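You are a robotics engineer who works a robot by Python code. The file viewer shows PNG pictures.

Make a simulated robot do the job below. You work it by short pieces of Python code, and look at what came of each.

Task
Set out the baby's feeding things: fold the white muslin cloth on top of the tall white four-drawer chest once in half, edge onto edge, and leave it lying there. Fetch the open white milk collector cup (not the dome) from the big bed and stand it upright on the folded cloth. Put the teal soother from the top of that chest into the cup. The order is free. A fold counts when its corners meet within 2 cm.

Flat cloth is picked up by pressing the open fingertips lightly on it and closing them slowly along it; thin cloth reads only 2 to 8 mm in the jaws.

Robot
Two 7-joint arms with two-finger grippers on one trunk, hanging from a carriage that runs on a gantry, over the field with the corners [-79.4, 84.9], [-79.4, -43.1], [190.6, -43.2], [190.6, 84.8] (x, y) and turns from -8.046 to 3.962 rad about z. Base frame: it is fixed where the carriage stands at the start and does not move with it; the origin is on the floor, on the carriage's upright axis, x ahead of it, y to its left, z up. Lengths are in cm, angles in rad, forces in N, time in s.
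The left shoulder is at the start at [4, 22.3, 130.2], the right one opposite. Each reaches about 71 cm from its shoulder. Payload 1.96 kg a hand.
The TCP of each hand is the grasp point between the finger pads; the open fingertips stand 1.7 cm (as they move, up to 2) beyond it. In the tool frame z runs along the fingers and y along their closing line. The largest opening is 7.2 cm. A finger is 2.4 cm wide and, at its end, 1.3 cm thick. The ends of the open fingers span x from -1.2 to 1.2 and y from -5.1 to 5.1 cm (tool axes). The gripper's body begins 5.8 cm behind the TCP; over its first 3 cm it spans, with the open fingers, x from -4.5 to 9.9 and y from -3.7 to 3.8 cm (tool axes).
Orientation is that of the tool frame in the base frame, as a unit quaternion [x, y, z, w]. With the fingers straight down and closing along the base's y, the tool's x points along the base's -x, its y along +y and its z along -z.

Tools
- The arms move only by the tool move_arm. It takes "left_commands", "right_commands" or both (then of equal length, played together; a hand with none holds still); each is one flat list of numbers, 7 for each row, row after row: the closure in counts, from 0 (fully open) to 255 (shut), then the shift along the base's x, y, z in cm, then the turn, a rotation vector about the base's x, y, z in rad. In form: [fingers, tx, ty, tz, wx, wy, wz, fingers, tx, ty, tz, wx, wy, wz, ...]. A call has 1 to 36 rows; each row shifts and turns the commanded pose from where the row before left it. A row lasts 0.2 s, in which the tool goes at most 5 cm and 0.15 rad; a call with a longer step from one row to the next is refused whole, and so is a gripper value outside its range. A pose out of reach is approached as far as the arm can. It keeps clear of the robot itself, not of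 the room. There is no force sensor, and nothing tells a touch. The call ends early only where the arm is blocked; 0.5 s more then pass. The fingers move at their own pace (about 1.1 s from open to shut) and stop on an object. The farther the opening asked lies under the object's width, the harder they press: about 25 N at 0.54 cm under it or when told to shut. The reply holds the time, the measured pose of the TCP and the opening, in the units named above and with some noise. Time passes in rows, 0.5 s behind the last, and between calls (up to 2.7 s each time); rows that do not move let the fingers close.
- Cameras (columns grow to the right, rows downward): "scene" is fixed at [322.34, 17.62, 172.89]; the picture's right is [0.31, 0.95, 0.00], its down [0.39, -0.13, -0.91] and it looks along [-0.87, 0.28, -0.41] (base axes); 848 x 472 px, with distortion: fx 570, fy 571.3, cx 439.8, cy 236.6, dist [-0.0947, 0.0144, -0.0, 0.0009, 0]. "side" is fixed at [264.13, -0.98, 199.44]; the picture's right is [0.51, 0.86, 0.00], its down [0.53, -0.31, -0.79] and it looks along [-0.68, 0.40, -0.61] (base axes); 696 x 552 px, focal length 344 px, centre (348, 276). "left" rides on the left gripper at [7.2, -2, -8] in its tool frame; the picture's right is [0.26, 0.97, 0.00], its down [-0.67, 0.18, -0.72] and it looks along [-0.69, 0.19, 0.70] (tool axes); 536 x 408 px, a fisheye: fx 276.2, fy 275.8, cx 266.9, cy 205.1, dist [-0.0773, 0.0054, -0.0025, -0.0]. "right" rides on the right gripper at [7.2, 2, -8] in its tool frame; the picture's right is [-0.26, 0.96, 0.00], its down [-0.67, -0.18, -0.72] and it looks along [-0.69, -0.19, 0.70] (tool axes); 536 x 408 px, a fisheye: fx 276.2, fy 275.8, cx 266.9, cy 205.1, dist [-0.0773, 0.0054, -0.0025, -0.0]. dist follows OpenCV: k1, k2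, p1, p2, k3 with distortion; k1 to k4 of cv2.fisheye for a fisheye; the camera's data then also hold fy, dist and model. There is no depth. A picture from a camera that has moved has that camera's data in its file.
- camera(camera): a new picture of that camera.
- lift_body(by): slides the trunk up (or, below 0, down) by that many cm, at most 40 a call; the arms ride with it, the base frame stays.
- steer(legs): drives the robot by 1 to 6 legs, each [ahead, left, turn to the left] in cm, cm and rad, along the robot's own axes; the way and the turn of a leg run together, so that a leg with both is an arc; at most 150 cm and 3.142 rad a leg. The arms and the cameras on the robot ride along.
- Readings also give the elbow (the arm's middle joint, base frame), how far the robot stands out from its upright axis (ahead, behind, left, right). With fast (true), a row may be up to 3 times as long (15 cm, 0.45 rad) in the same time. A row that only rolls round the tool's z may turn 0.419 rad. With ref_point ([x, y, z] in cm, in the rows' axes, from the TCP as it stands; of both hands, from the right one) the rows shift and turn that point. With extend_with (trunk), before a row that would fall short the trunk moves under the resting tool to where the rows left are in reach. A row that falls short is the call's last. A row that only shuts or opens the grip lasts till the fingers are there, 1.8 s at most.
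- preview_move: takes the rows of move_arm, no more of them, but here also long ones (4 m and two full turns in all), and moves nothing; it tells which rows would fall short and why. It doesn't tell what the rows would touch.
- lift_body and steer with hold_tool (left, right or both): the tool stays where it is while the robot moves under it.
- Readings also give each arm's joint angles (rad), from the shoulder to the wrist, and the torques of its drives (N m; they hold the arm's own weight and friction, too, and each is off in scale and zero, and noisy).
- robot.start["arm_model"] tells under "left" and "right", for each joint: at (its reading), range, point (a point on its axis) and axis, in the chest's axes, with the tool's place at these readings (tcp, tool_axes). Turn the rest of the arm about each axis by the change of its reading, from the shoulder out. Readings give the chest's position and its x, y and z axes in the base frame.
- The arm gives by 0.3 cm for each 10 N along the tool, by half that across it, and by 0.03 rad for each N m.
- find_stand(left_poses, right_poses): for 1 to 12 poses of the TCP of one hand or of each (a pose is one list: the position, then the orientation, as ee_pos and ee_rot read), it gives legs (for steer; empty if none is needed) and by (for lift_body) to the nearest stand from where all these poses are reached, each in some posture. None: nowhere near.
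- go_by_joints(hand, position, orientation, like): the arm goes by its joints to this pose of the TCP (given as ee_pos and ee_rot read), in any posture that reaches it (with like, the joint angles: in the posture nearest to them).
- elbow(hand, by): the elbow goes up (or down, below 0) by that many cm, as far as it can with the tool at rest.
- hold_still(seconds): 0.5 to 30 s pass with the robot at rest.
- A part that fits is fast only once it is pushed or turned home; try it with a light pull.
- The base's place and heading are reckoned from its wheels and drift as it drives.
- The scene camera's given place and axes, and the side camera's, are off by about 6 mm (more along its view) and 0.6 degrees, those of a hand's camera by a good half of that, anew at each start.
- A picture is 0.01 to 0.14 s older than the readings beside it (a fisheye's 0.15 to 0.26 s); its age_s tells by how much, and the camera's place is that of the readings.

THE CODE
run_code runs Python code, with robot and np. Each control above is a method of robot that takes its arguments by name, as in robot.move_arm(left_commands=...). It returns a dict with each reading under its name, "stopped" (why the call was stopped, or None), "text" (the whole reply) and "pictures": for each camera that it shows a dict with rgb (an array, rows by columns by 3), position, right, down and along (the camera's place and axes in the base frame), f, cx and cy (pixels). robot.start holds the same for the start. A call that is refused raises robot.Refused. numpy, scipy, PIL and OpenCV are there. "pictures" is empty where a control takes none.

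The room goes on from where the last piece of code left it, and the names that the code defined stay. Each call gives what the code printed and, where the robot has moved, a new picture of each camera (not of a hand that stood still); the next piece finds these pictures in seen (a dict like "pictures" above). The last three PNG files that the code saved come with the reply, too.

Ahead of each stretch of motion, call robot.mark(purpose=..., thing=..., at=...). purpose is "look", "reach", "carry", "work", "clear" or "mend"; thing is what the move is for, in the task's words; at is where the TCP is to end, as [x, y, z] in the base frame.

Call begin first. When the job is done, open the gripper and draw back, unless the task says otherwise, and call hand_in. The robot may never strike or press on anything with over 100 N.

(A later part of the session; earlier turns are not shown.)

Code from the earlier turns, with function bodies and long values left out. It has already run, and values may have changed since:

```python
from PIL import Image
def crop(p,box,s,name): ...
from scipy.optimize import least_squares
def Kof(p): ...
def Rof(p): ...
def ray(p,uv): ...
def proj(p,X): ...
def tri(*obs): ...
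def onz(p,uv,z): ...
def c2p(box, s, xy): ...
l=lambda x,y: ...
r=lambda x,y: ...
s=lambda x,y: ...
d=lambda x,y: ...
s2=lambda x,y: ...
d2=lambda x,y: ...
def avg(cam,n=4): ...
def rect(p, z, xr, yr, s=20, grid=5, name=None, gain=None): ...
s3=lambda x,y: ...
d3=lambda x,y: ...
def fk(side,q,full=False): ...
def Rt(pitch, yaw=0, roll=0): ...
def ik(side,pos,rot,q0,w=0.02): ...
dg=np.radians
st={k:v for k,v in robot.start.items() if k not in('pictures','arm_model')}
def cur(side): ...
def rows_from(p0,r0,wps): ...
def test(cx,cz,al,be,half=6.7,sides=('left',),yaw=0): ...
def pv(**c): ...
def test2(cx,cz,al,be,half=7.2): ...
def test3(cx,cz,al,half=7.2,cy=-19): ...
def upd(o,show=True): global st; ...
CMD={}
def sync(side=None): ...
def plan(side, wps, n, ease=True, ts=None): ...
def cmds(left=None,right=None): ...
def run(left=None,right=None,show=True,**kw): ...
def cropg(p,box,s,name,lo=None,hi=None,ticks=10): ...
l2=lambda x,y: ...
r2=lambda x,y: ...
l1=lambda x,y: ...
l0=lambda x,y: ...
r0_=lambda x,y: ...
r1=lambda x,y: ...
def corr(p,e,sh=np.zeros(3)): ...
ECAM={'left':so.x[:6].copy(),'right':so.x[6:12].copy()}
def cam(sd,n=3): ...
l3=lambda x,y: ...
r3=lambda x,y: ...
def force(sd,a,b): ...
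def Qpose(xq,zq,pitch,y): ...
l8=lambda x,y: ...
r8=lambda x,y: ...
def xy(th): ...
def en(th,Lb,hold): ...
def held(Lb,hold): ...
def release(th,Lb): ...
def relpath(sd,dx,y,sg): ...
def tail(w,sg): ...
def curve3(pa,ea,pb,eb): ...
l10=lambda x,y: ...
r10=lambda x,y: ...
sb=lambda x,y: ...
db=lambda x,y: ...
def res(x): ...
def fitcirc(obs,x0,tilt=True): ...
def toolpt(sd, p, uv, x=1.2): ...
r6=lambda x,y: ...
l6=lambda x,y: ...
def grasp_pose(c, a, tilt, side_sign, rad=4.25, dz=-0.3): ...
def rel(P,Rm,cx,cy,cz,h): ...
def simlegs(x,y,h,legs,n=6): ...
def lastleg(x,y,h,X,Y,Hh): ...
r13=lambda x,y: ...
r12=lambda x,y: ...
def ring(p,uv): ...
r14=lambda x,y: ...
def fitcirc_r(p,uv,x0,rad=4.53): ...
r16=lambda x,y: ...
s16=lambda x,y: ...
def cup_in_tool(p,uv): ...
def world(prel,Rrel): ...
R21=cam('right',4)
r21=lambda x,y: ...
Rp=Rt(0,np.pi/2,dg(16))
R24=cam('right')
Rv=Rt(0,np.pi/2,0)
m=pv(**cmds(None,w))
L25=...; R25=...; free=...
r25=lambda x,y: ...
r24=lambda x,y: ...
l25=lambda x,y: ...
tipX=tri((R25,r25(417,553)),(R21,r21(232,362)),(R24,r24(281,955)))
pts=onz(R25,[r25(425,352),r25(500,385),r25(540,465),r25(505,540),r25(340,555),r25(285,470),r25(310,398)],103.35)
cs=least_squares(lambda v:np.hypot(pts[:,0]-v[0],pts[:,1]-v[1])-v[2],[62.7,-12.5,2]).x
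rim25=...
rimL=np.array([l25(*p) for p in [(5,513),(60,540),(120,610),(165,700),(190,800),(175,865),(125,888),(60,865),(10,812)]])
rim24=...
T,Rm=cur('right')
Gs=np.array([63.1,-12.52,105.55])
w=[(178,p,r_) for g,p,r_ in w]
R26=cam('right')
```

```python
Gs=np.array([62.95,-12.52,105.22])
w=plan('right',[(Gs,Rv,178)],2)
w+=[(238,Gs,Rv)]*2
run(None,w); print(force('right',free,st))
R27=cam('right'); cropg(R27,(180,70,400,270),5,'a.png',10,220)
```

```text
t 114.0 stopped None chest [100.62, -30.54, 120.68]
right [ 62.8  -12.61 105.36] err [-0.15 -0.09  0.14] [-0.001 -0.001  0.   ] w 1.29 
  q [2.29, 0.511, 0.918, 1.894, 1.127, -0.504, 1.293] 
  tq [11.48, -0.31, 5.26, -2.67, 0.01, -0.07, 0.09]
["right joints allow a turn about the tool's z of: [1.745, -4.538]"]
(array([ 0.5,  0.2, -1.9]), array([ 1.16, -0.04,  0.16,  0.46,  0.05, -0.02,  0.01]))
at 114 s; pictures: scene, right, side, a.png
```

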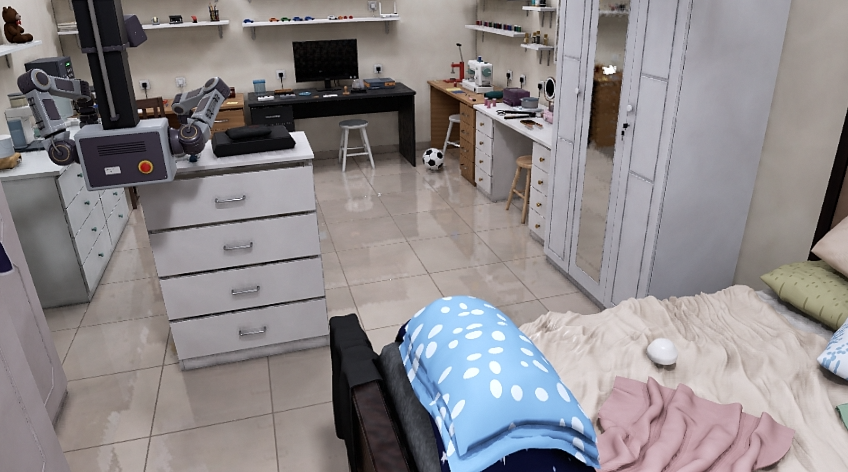

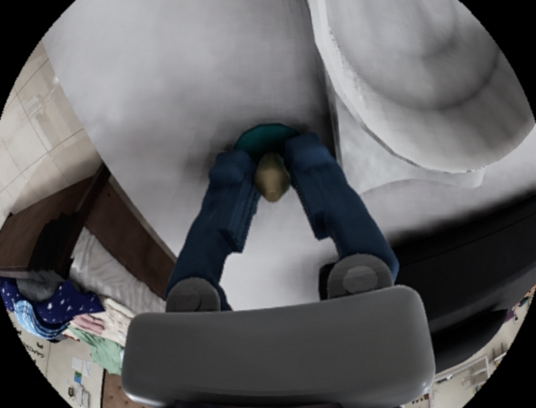

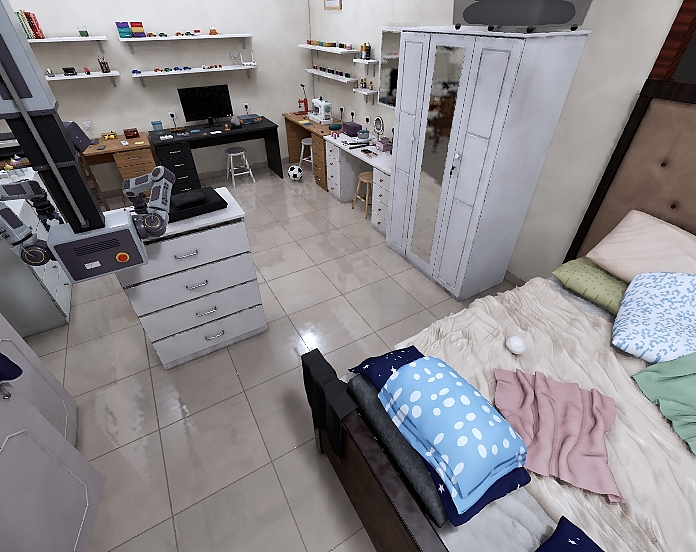

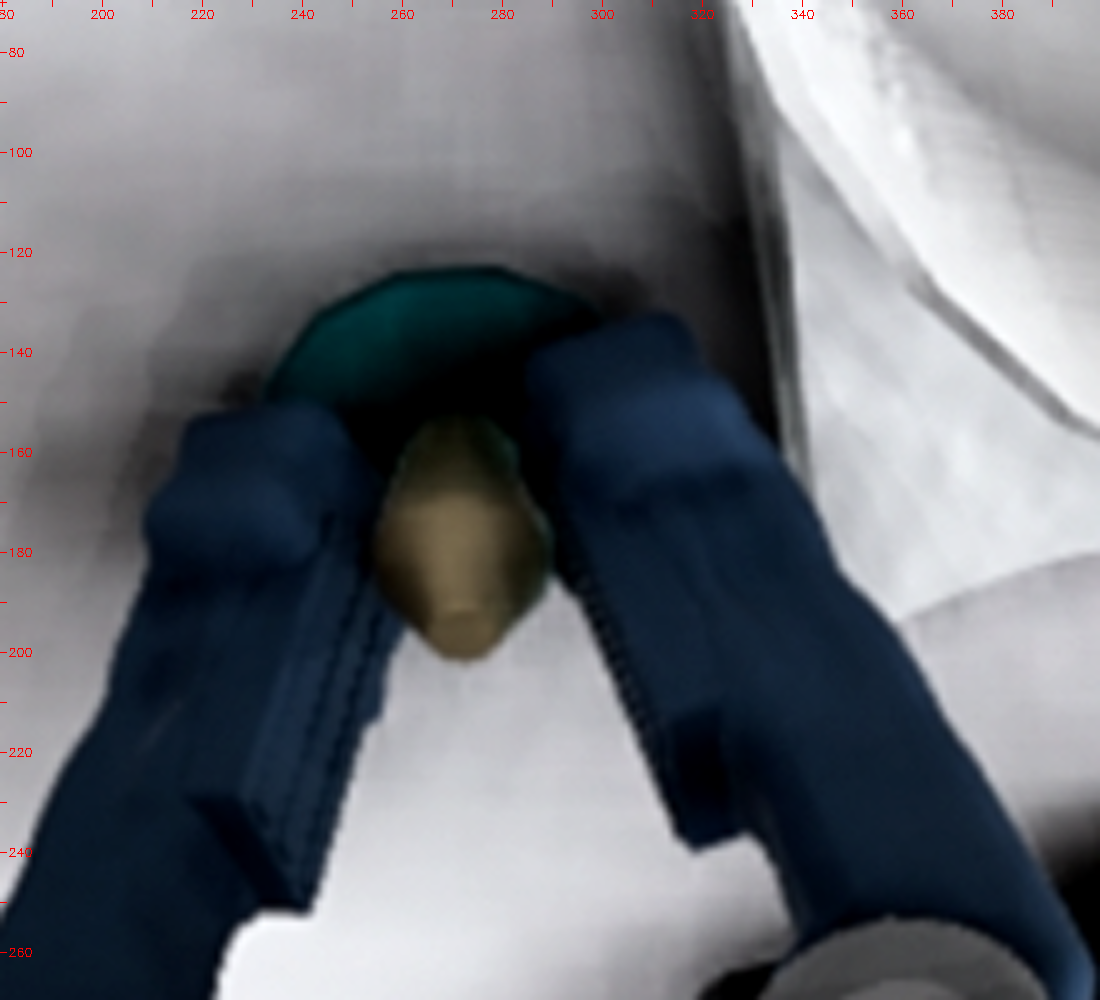

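```python
w=plan('right',[(np.array([62.9,-12.6,109.3]),Rv,238),(np.array([61.2,-14.1,111.9]),Rv,238),(np.array([57.3,-17.6,111.9]),Rv,238),(np.array([56.1,-18.7,109.8]),Rv,238)],14)
m=pv(**cmds(None,w)); print(m)
if m.startswith('every'):
    robot.mark(purpose='carry',thing='teal soother',at=[55.95,-18.7,106.8])
    run(None,w); free=dict(st)
    R28=cam('right',4);L28=cam('left',3)
    cropg(R28,(130,0,430,260),4,'a.png',10,240); cropg(L28,(0,70,130,220),7,'b.png',20,220)
```

```text
every row is in reach
t 117.4 stopped None chest [100.66, -30.56, 120.76]
right [ 56.04 -18.78 109.83] err [-0.06 -0.08  0.03] [-0.001 -0.001  0.   ] w 1.29 
  q [2.276, 0.129, 0.848, 1.367, 1.117, -0.805, 1.168] 
  tq [12.52, 1.51, 4.24, -4.06, -0.11, 0.02, 0.12]
["right joints allow a turn about the tool's z of: [1.92, -5.061]"]
at 117 s; pictures: scene, right, side, a.png, b.png
```

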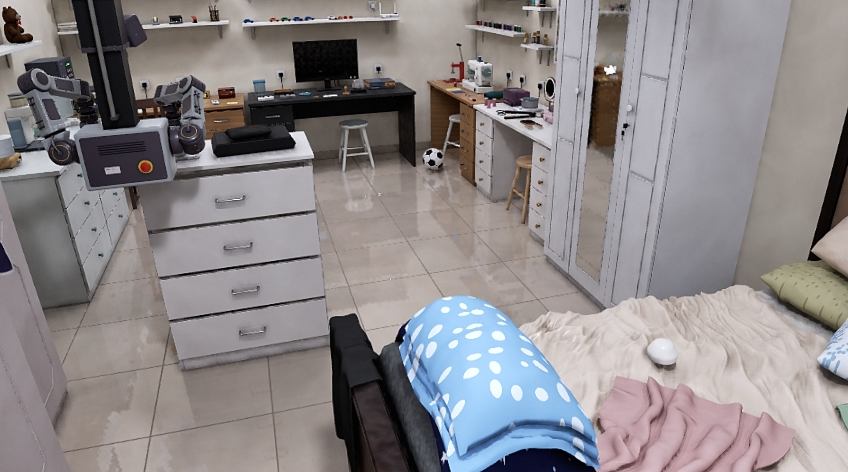

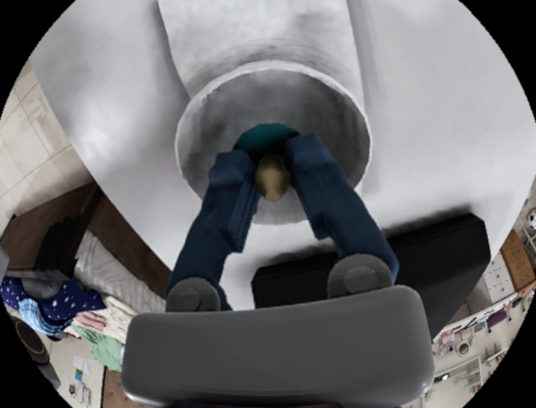

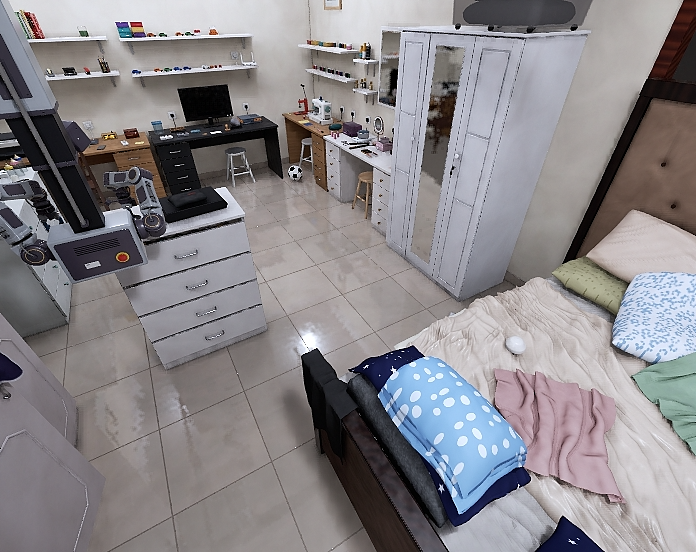

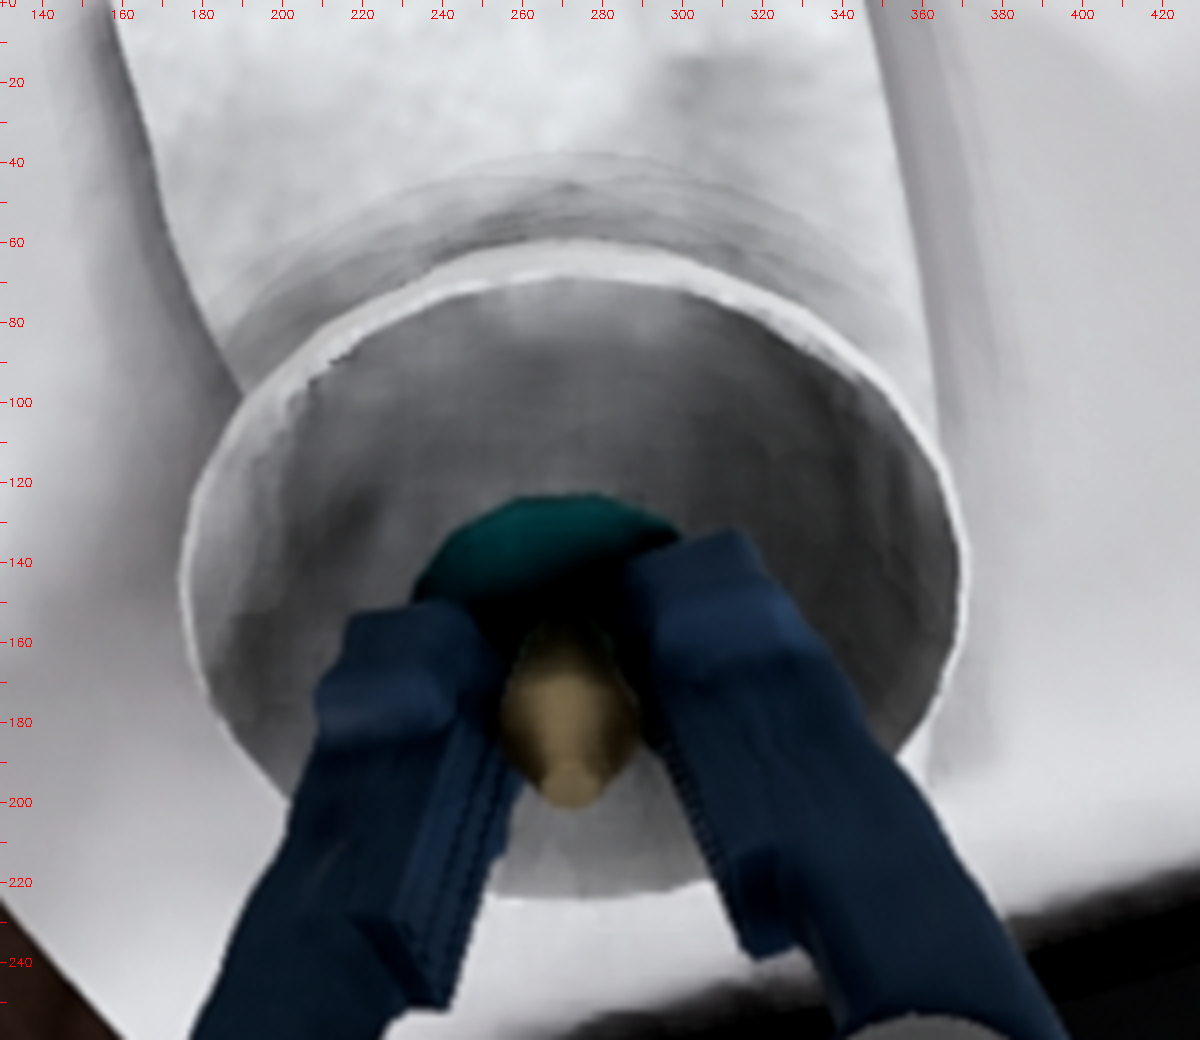

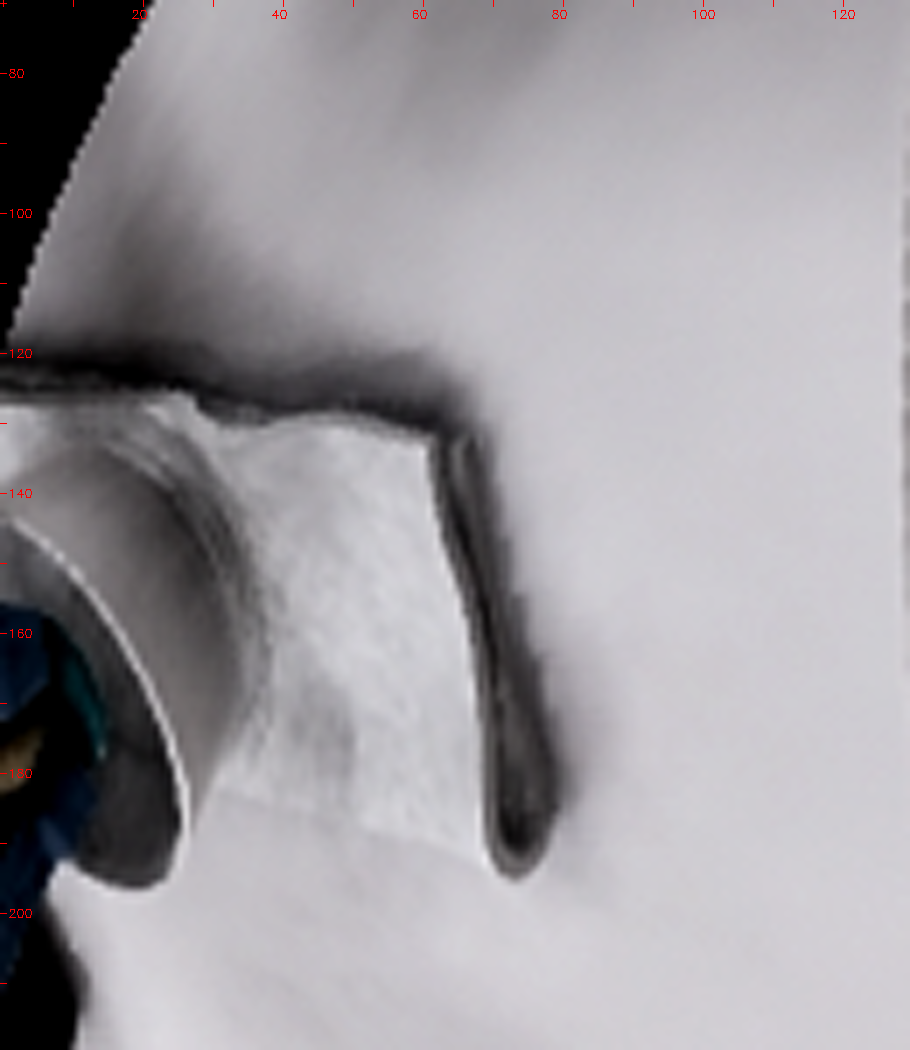

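```python
r28=lambda x,y:c2p((130,0),4,(x,y))
rim28=np.array([r28(*p) for p in [(245,400),(195,485),(178,585),(200,690),(270,780),(500,898),(600,899),(700,883),(905,745),(955,660),(971,570),(945,460),(885,370),(800,305),(330,322)]])
c,e=fitcirc_r(R28,rim28,[55.6,-18.7,107.8,0,0]); print(c,e)
T,Rm=cur('right'); dxy=c[:2]+[0.45,0]-T[:2]; print(dxy)
dxy=np.clip(dxy,-0.5,0.5)
Pd=np.r_[CMD['right'][0][:2]+dxy,106.6]
w=plan('right',[(Pd,Rv,238)],7)
run(None,w); print(force('right',free,st))
R29=cam('right',3); cropg(R29,(130,20,430,300),3.5,'a.png',10,240)
```

```text
[ 5.53950e+01 -1.89280e+01  1.08022e+02 -9.00000e-03 -6.00000e-03] 0.08
[-0.195 -0.148]
t 119.1 stopped None chest [100.66, -30.56, 120.76]
right [ 55.69 -18.97 106.59] err [-0.22 -0.12 -0.01] [-0.001 -0.001  0.   ] w 1.29 
  q [2.204, 0.141, 0.852, 1.391, 1.073, -0.724, 1.204] 
  tq [13.11, 2.03, 4.34, -3.52, -0.14, 0.02, 0.11]
["right joints allow a turn about the tool's z of: [1.92, -5.061]"]
(array([ 0.2, -0.1, -0.5]), array([ 0.59,  0.52,  0.1 ,  0.54, -0.03,  0.  , -0.01]))
at 119 s; pictures: scene, right, side, a.png
```

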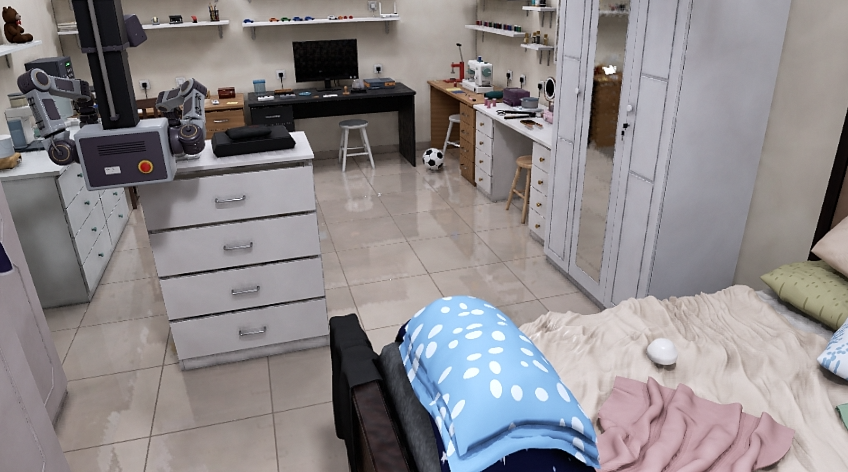

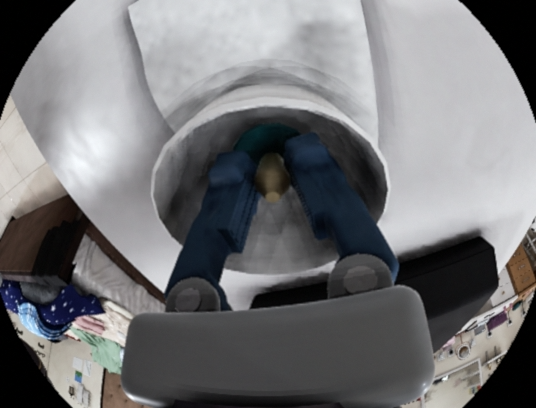

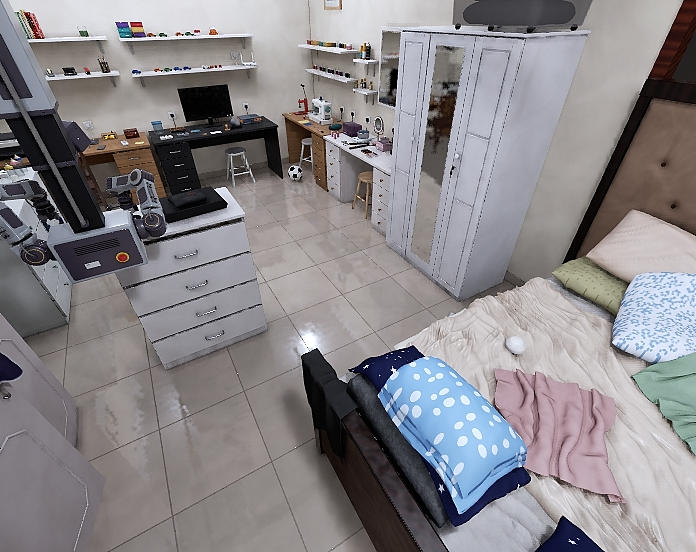

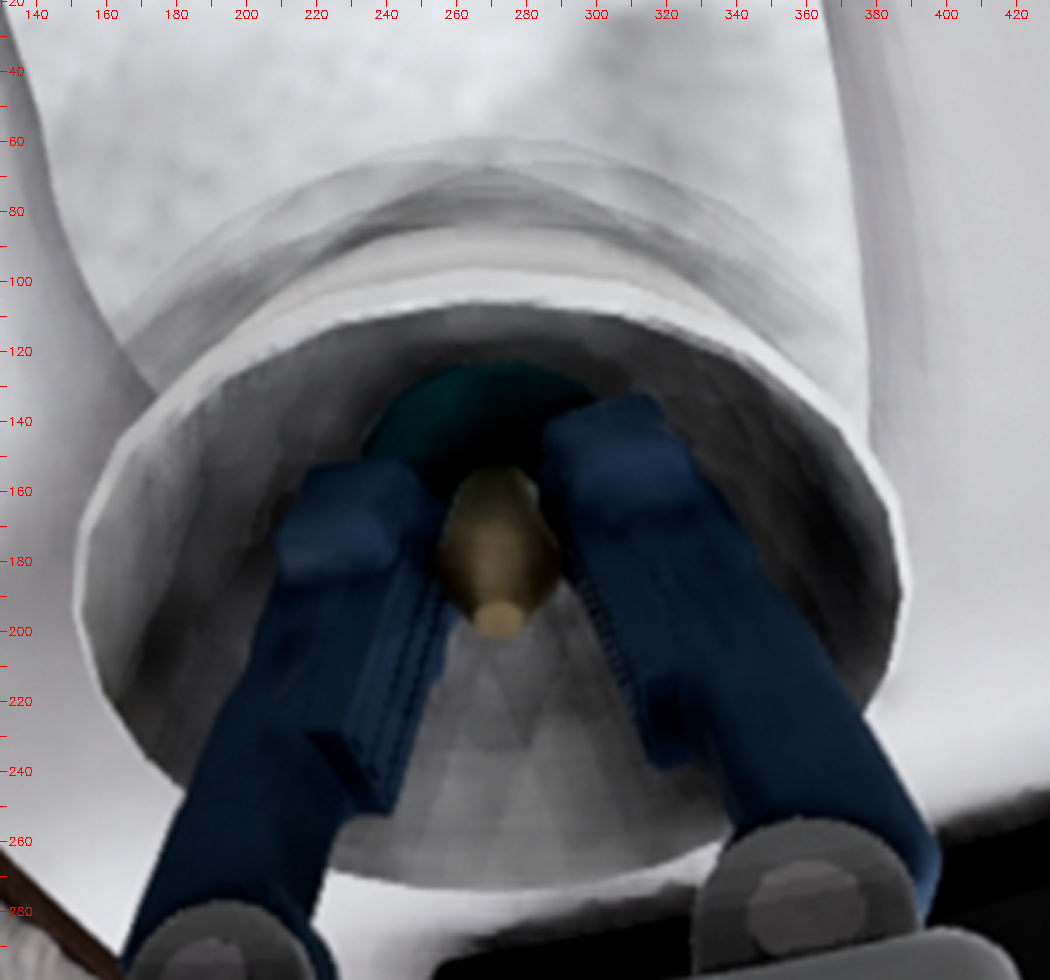

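```python
p=CMD['right'][0].copy()
robot.mark(purpose='clear',thing='teal soother',at=[64,-11,120])
w=[(238,p+[0,0,0.25],Rv),(184,p+[0,0,0.4],Rv),(184,p+[0,0,0.45],Rv),(184,p+[0,0,0.5],Rv),(184,p+[0,0,1.0],Rv),(184,p+[0.05,0,2.2],Rv),(184,p+[0.1,0,3.8],Rv)]
save=list(CMD['right']); CMD['right']=[w[-1][1],Rv,184]
w2=plan('right',[(p+[0.6,0.8,7.5],Rv,184),(np.array([62.5,-11.5,120.5]),Rt(0,np.pi/2,dg(8)),0)],8,ease=False); CMD['right']=save
w2=[(184 if i<2 else 0,a,b) for i,(g,a,b) in enumerate(w2)]
m=pv(**cmds(None,w+w2)); print(m)
if m.startswith('every'):
    run(None,w+w2)
    R30=cam('right',4);L30=cam('left',4)
    cropg(R30,(170,0,450,200),4.5,'a.png',10,250); cropg(L30,(0,70,130,220),7,'b.png',20,220)
```

```text
every row is in reach
t 122.9 stopped None chest [100.66, -30.56, 120.76]
right [ 62.31 -11.51 120.62] err [-0.19 -0.01  0.12] [-0.003  0.002  0.002] w 7.19 
  q [2.698, 0.445, 0.874, 1.747, 1.257, -0.817, 1.119] 
  tq [9.46, -1.5, 3.99, -4.68, -0.08, -0.01, 0.03]
["right joints allow a turn about the tool's z of: [1.92, -4.363]"]
at 123 s; pictures: scene, right, side, a.png, b.png
```

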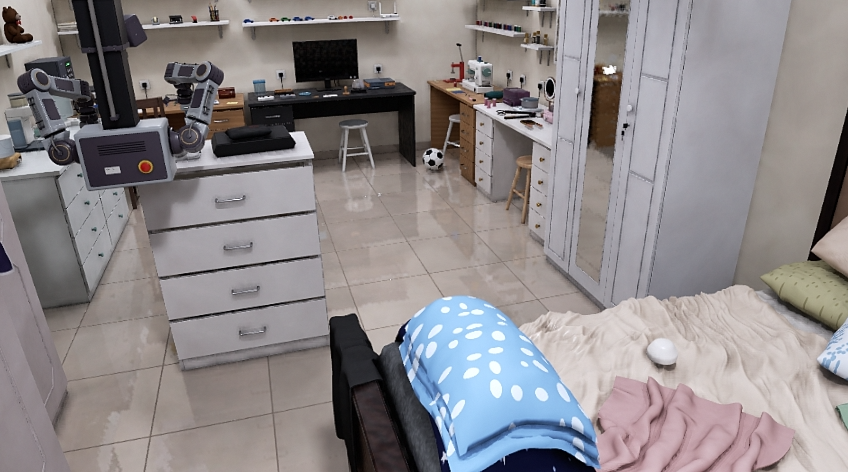

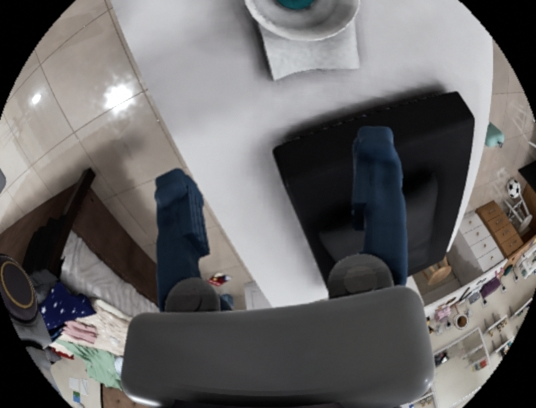

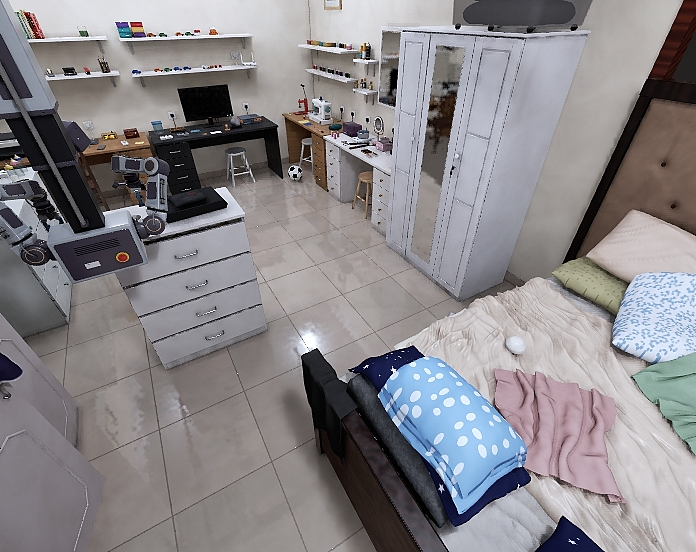

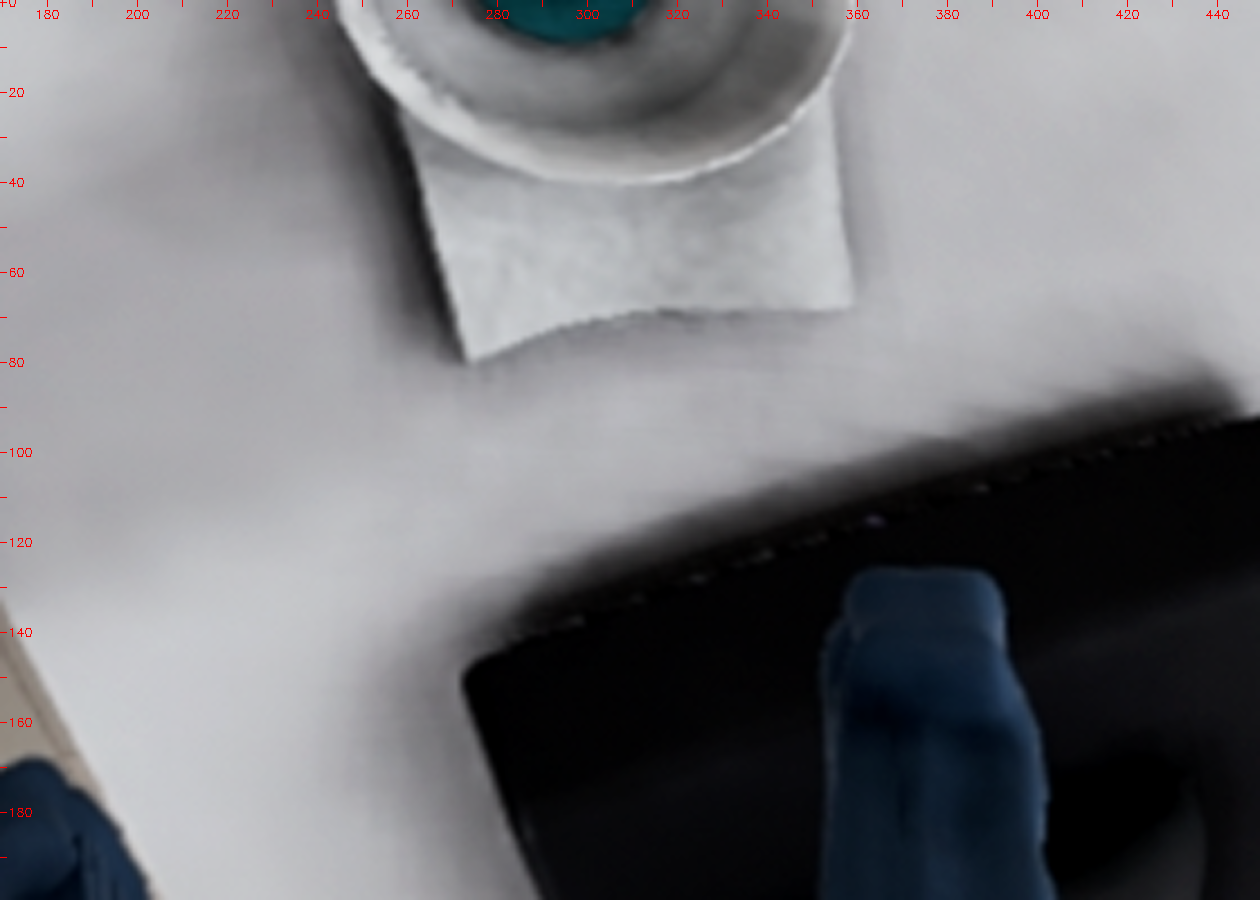

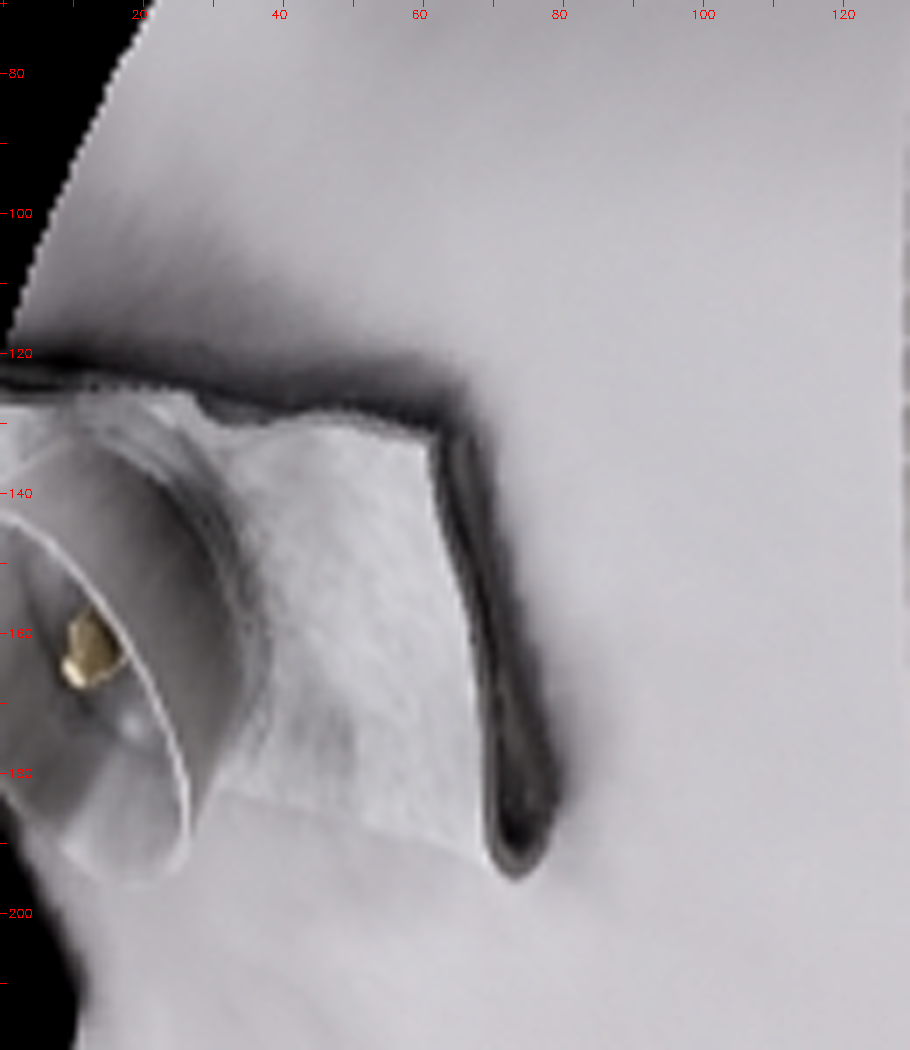

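```python
r30=lambda x,y:c2p((170,0),4.5,(x,y)); r27=lambda x,y:c2p((180,70),5,(x,y))
X=tri((R30,r30(469,362)),(R24,r24(445,905))); print('upper left corner',X,onz(R30,r30(469,362),103.9).round(2),'(camera frame, add 0.45 to x)')
print('upper right corner',onz(L30,l25(428,445),103.9).round(2),'lower right',onz(L30,l25(470,428),103.3).round(2))
rim30=np.array([r30(*p) for p in [(335,8),(365,70),(430,128),(520,170),(620,185),(720,170),(795,120),(848,45)]])
print(fitcirc([(R30,rim30),(L30,rimL)],[55.5,-18.8,107.8,4.5,0,0]))
S30=corr(avg('scene',4),ECAM['scene'])
Image.fromarray(np.hstack([cropg(R30,(245,45,305,100),11,None,0,200),cropg(S30,(165,135,225,175),15.125,None)[:605]])).save('a.png')
print(st['left_gripper_width'],st['right_gripper_width'])
```

```text
upper left corner (array([ 59.44, -10.24, 104.56]), [[0.2, -0.0], [-0.2, 0.1]]) [ 59.4  -10.02 103.9 ] (camera frame, add 0.45 to x)
upper right corner [ 59.51 -28.46 103.9 ] lower right [ 59.49 -29.03 103.3 ]
(array([ 5.5410e+01, -1.8450e+01,  1.0753e+02,  4.5400e+00,  3.0000e-02,
       -4.0000e-02]), np.float64(0.1))
3.43 7.19
at 123 s; pictures: a.png
```

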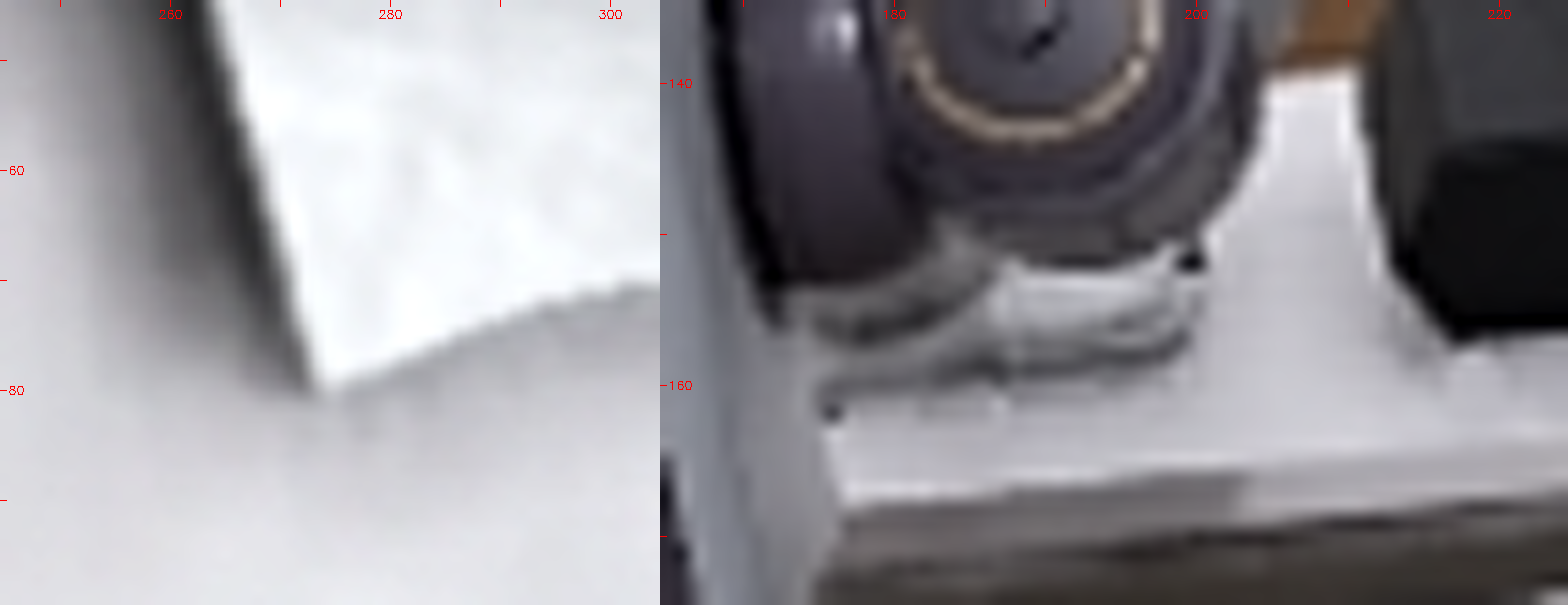

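```python
robot.mark(purpose='clear',thing='white muslin cloth',at=list(cur('left')[0]))
o=upd(robot.move_arm(left_commands=[0,0,0,0,0,0,0]),False); print(o['stopped'],o['left_gripper_width'],o['right_gripper_width'])
R31=cam('right',2);L31=cam('left',2)
Image.fromarray(np.hstack([cropg(R31,(230,0,380,100),5,None,10,250),cropg(L31,(0,105,110,205),5,None,20,220)])).save('a.png')
```

```text
None 7.18 7.19
at 124 s; pictures: scene, left, side, a.png
```

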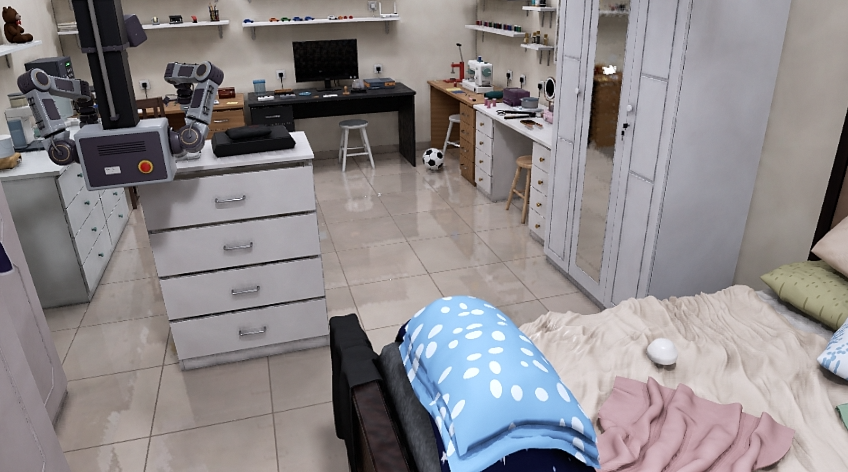

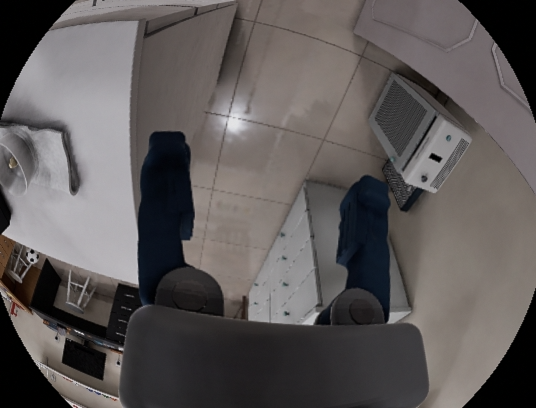

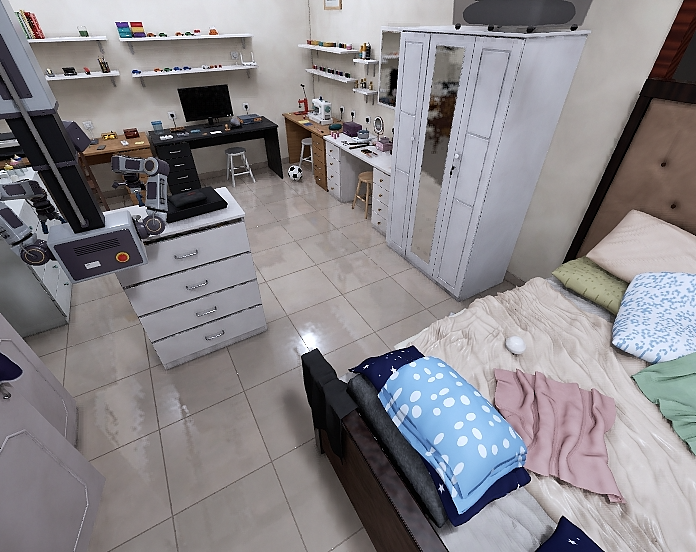

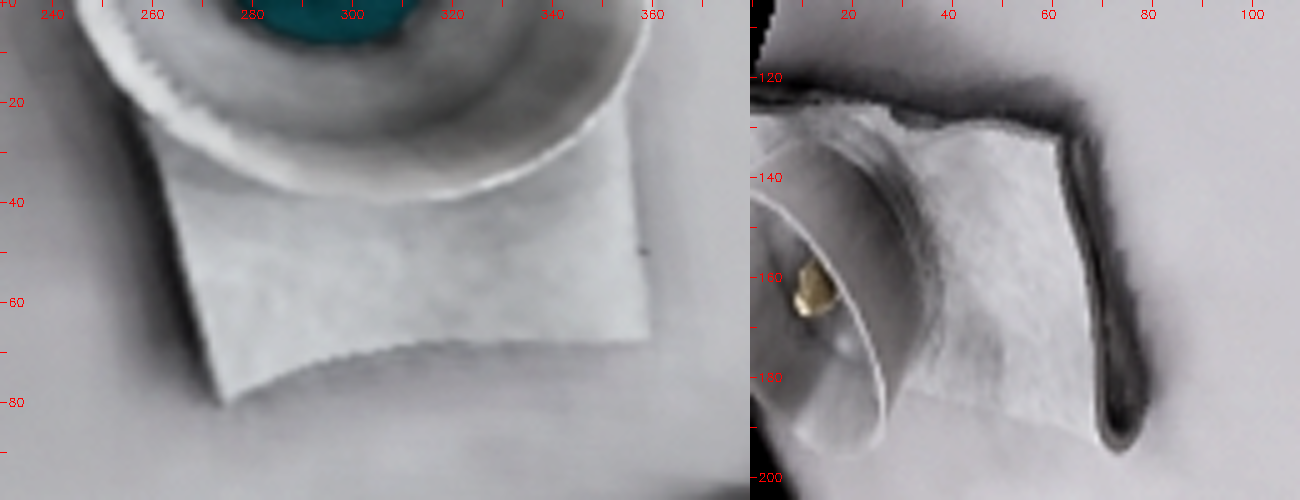

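Request:
hand_in()

```text
Handed in.
```

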